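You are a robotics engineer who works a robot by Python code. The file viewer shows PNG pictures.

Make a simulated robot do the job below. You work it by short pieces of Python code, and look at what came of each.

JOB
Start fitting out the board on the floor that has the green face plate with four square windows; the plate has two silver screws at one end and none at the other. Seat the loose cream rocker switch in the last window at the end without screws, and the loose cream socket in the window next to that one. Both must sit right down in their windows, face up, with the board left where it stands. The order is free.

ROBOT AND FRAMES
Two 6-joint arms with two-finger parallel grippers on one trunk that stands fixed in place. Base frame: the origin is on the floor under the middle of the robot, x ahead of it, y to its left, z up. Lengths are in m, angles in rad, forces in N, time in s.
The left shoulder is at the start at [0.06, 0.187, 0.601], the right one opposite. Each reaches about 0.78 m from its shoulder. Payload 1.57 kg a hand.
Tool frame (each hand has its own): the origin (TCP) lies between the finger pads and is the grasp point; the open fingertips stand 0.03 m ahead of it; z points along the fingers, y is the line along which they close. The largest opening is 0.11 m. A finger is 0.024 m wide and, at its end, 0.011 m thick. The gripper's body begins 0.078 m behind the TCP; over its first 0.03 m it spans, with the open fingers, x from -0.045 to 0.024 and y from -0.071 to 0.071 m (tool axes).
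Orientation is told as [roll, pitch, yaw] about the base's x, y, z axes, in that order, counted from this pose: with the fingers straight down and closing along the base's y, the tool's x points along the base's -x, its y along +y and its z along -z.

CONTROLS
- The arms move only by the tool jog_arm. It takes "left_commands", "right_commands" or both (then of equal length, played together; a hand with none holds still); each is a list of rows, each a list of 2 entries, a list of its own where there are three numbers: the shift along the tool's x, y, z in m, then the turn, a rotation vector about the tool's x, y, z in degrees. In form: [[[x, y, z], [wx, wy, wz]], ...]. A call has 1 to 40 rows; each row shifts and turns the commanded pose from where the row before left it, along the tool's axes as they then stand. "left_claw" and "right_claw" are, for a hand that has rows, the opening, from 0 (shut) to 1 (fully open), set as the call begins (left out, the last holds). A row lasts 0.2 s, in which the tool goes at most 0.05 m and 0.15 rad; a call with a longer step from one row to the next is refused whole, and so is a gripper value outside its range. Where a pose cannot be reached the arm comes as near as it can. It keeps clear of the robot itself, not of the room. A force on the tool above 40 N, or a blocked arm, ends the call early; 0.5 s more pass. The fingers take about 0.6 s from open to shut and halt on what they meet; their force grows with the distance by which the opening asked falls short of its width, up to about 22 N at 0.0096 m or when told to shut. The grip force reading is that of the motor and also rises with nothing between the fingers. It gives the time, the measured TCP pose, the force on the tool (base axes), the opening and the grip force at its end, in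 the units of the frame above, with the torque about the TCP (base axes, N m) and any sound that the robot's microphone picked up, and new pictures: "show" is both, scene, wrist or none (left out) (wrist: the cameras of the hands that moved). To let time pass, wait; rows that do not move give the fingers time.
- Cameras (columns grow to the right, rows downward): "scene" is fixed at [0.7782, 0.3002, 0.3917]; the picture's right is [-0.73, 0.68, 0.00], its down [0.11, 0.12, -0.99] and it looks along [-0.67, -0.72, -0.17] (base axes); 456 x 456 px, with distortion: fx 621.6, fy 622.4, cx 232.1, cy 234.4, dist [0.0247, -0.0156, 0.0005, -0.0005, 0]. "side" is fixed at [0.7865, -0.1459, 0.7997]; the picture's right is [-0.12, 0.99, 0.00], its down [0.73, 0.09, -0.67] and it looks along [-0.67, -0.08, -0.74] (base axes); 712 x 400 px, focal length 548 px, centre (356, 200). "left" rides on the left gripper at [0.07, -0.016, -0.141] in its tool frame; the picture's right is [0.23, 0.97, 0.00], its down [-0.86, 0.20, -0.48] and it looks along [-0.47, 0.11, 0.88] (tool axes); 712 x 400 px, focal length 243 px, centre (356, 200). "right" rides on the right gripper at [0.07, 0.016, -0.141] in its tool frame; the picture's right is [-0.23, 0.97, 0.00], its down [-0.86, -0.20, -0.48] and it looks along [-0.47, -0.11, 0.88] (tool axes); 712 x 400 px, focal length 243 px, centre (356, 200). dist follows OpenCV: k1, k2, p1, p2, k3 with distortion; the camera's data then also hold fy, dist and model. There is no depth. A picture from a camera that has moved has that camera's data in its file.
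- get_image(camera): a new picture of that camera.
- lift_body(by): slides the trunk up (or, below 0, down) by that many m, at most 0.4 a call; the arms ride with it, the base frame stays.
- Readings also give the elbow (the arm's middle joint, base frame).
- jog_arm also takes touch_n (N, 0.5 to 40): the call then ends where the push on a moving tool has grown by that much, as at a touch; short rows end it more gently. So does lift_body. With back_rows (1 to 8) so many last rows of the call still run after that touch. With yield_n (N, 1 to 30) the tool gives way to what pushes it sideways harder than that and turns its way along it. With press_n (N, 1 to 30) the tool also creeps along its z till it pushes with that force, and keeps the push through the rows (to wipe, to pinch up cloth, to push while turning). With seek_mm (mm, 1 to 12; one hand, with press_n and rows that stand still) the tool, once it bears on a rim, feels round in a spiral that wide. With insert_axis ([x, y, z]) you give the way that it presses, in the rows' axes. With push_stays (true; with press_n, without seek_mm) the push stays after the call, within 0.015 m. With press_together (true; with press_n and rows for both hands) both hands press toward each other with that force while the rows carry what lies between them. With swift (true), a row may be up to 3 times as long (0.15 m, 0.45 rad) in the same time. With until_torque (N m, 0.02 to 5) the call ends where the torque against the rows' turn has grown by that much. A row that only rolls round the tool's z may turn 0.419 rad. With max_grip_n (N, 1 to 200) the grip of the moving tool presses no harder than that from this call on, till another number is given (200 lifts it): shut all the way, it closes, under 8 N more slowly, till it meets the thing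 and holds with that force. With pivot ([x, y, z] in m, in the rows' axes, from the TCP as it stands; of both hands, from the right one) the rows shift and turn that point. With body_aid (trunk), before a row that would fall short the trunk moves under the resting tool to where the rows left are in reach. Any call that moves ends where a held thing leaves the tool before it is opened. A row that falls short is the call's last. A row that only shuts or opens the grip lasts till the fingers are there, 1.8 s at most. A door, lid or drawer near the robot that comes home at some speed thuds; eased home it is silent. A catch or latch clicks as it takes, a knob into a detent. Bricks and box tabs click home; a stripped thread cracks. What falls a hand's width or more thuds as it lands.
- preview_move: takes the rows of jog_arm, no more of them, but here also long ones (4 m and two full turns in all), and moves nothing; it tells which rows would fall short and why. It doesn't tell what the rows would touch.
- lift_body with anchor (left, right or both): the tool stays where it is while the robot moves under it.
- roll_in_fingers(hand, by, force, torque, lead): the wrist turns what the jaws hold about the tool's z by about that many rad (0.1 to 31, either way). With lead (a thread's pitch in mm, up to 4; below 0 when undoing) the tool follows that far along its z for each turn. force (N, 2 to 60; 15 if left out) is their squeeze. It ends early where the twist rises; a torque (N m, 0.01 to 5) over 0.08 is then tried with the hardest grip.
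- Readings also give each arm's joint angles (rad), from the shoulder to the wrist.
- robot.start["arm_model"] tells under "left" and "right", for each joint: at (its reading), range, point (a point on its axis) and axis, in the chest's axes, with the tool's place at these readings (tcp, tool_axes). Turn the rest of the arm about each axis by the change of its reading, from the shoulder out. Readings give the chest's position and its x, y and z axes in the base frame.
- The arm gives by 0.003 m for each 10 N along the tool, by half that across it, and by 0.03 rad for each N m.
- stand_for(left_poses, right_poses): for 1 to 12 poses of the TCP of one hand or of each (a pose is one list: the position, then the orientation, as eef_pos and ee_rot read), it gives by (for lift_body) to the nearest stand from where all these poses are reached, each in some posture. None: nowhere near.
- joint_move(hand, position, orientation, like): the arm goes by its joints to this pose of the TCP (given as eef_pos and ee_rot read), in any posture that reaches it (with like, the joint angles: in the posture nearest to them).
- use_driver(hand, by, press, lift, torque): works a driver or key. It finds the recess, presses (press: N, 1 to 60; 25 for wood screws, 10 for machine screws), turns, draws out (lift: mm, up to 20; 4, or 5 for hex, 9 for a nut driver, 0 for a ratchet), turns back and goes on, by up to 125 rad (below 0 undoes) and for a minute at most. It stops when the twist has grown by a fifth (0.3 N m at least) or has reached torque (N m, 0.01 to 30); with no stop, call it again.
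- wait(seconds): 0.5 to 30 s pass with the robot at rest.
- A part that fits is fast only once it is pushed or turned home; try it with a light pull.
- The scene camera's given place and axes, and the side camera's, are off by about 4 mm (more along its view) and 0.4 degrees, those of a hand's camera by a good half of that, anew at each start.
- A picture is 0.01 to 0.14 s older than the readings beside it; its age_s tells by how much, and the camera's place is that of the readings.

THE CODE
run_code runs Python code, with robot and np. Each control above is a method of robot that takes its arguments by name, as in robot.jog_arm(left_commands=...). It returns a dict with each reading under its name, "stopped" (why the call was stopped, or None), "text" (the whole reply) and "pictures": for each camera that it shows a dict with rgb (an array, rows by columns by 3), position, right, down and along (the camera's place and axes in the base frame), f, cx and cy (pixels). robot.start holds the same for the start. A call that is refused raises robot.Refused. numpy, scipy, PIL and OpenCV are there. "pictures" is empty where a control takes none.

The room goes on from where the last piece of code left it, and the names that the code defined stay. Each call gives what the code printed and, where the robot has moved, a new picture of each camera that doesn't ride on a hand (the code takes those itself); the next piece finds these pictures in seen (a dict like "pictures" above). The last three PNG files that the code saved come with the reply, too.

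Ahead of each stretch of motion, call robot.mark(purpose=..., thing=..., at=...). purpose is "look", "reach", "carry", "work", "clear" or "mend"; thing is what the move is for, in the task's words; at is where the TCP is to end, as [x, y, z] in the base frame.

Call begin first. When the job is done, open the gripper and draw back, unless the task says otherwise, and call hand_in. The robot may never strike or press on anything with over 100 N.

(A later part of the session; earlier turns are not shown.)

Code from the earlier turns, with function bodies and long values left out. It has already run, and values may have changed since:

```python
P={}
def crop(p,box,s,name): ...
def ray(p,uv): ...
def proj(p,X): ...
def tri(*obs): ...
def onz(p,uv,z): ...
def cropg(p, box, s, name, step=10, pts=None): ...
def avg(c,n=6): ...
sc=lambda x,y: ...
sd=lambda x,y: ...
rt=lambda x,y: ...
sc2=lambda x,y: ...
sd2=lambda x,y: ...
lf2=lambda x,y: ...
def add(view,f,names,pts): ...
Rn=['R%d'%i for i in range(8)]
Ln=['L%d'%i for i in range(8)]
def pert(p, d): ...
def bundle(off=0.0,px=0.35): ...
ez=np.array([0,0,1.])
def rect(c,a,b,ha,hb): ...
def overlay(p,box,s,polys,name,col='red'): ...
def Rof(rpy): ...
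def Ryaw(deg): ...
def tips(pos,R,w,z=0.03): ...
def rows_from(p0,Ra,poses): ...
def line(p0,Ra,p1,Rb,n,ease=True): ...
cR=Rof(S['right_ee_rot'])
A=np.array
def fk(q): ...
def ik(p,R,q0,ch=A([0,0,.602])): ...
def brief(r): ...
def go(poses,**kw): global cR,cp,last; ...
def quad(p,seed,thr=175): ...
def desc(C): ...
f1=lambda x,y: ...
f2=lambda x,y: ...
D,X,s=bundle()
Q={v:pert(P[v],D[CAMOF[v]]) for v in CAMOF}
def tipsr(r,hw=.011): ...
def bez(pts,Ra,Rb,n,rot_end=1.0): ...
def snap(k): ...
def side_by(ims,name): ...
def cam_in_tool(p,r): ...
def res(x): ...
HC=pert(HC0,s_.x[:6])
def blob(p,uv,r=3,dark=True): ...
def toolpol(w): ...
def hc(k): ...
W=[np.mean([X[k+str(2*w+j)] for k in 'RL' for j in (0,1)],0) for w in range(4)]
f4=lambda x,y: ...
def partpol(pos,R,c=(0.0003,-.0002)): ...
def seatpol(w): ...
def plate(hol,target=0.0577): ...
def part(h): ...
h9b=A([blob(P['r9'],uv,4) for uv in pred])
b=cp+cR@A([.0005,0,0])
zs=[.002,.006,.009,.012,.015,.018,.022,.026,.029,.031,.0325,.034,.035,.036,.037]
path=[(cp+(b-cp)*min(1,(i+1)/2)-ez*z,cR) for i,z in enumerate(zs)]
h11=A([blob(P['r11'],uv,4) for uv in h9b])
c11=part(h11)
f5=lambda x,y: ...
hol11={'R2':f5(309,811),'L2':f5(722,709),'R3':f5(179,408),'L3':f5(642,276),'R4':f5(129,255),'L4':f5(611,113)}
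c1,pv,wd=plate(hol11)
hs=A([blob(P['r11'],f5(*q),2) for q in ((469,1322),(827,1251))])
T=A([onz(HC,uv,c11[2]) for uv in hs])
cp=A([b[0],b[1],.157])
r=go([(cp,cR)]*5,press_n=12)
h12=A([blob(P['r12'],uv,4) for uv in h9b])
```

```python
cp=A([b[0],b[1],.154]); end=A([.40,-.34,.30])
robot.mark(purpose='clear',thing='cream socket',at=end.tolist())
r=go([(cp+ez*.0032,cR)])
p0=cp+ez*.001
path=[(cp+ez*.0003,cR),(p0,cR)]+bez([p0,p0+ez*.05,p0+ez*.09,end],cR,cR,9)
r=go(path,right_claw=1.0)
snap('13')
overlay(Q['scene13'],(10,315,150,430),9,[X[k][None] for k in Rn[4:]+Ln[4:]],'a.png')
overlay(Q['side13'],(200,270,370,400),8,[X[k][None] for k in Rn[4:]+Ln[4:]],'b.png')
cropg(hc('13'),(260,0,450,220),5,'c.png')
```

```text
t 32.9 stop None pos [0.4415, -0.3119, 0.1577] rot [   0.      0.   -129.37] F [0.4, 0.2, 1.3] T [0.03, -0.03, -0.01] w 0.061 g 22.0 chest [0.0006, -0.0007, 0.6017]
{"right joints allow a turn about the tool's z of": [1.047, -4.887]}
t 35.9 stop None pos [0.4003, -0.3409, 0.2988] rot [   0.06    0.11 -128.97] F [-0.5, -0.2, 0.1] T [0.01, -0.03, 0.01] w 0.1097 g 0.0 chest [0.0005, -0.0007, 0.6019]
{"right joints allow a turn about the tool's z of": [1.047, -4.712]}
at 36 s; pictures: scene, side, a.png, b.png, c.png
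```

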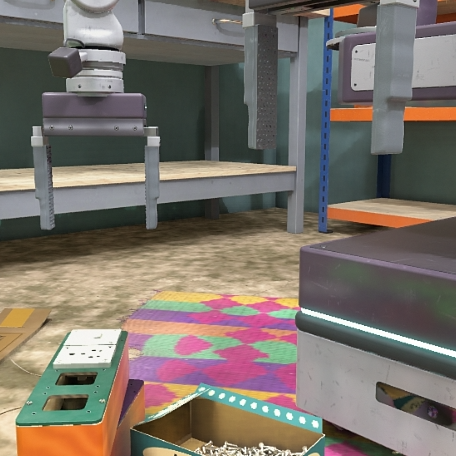

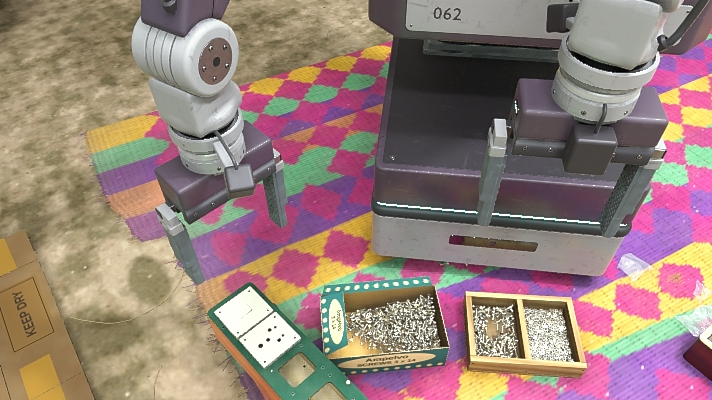

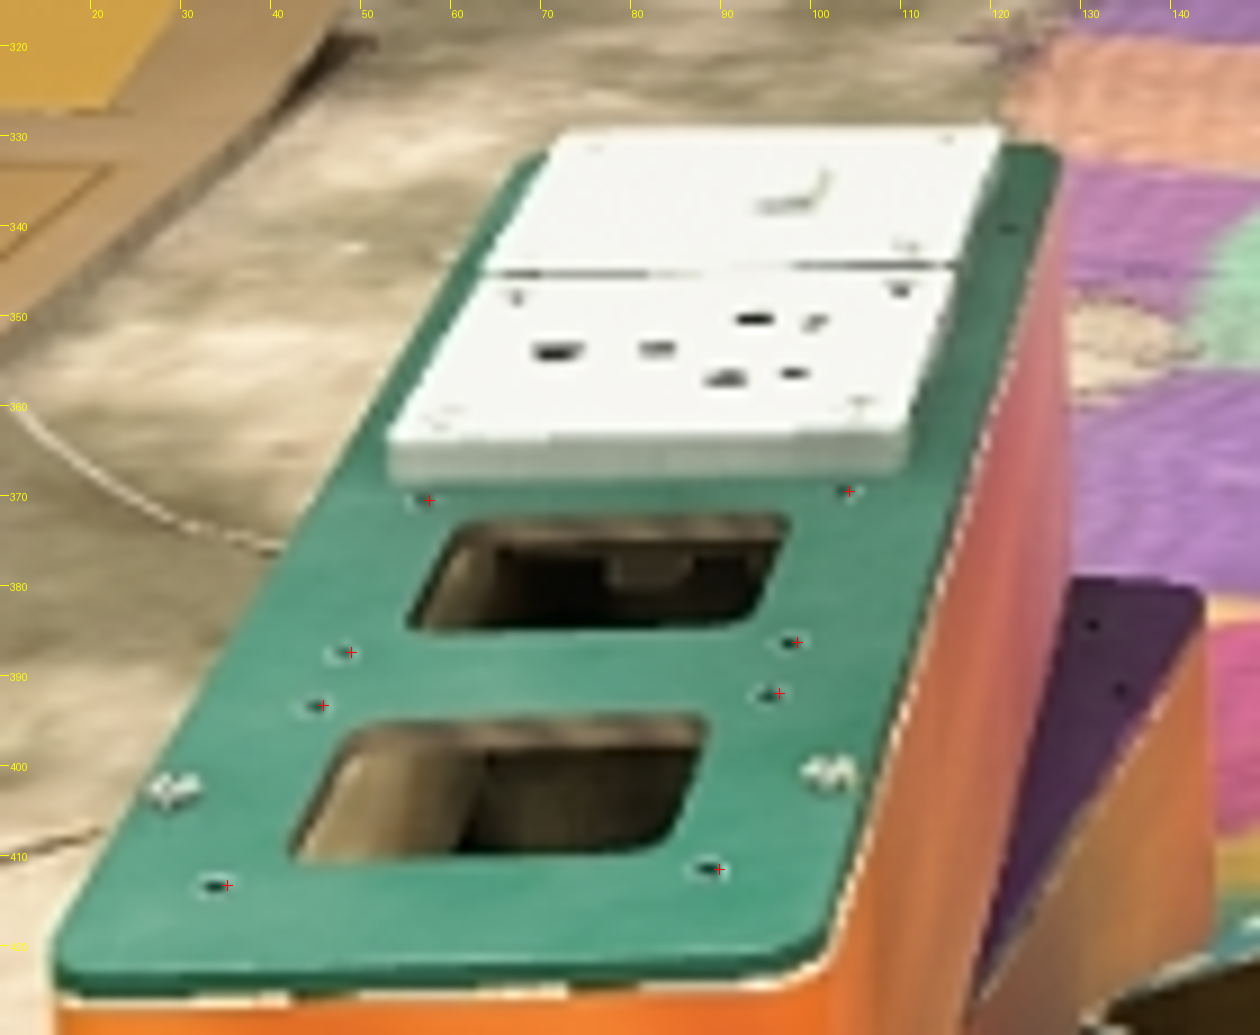

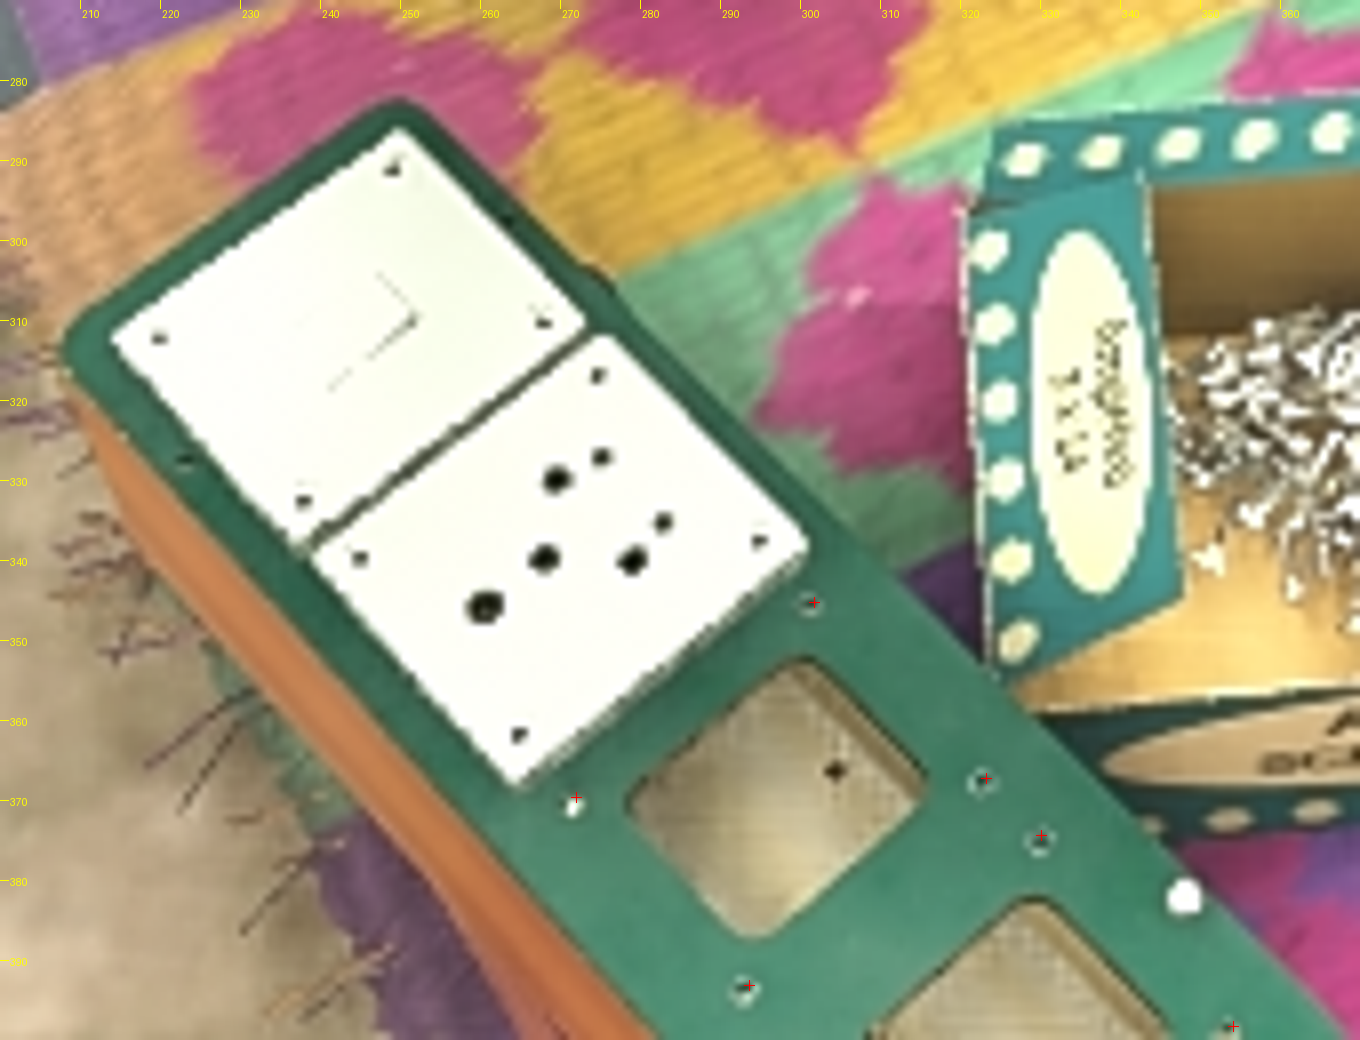

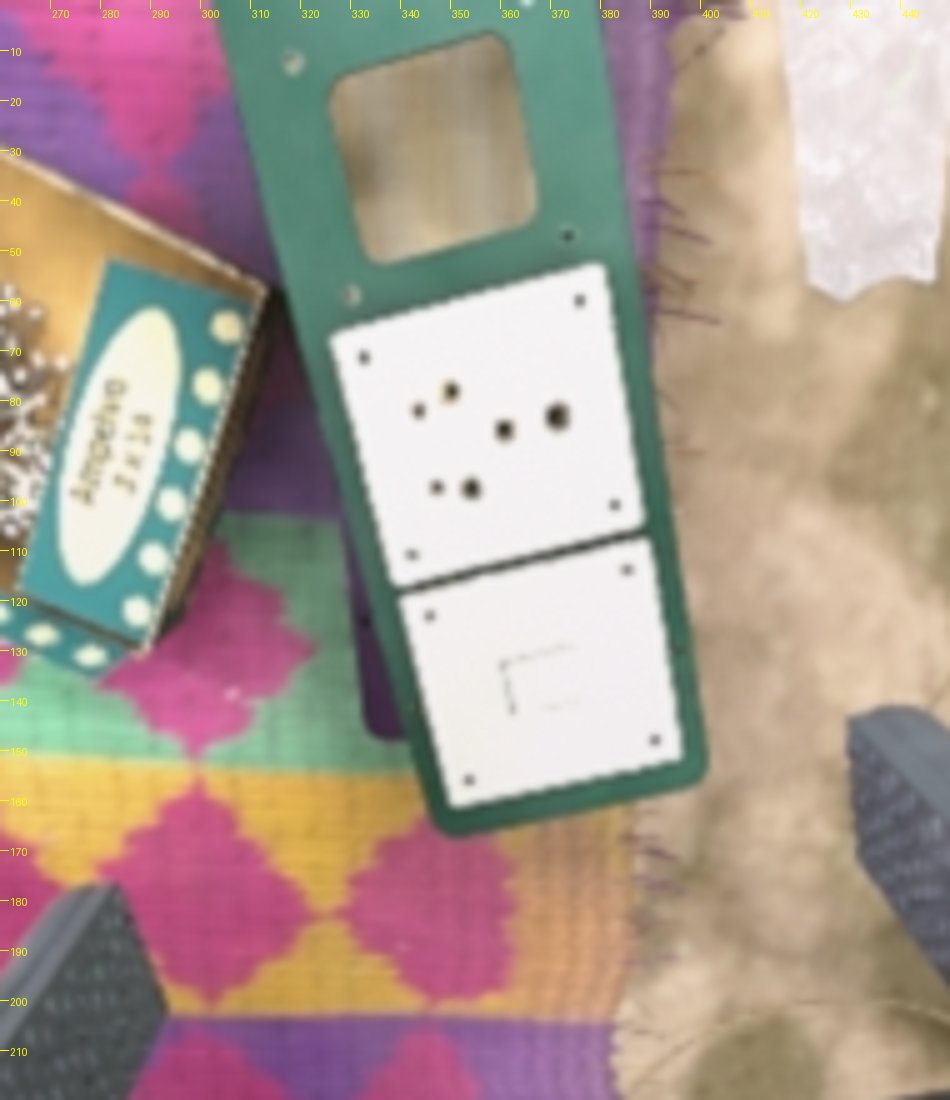

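Request:
hand_in()

```text
Handed in.
```

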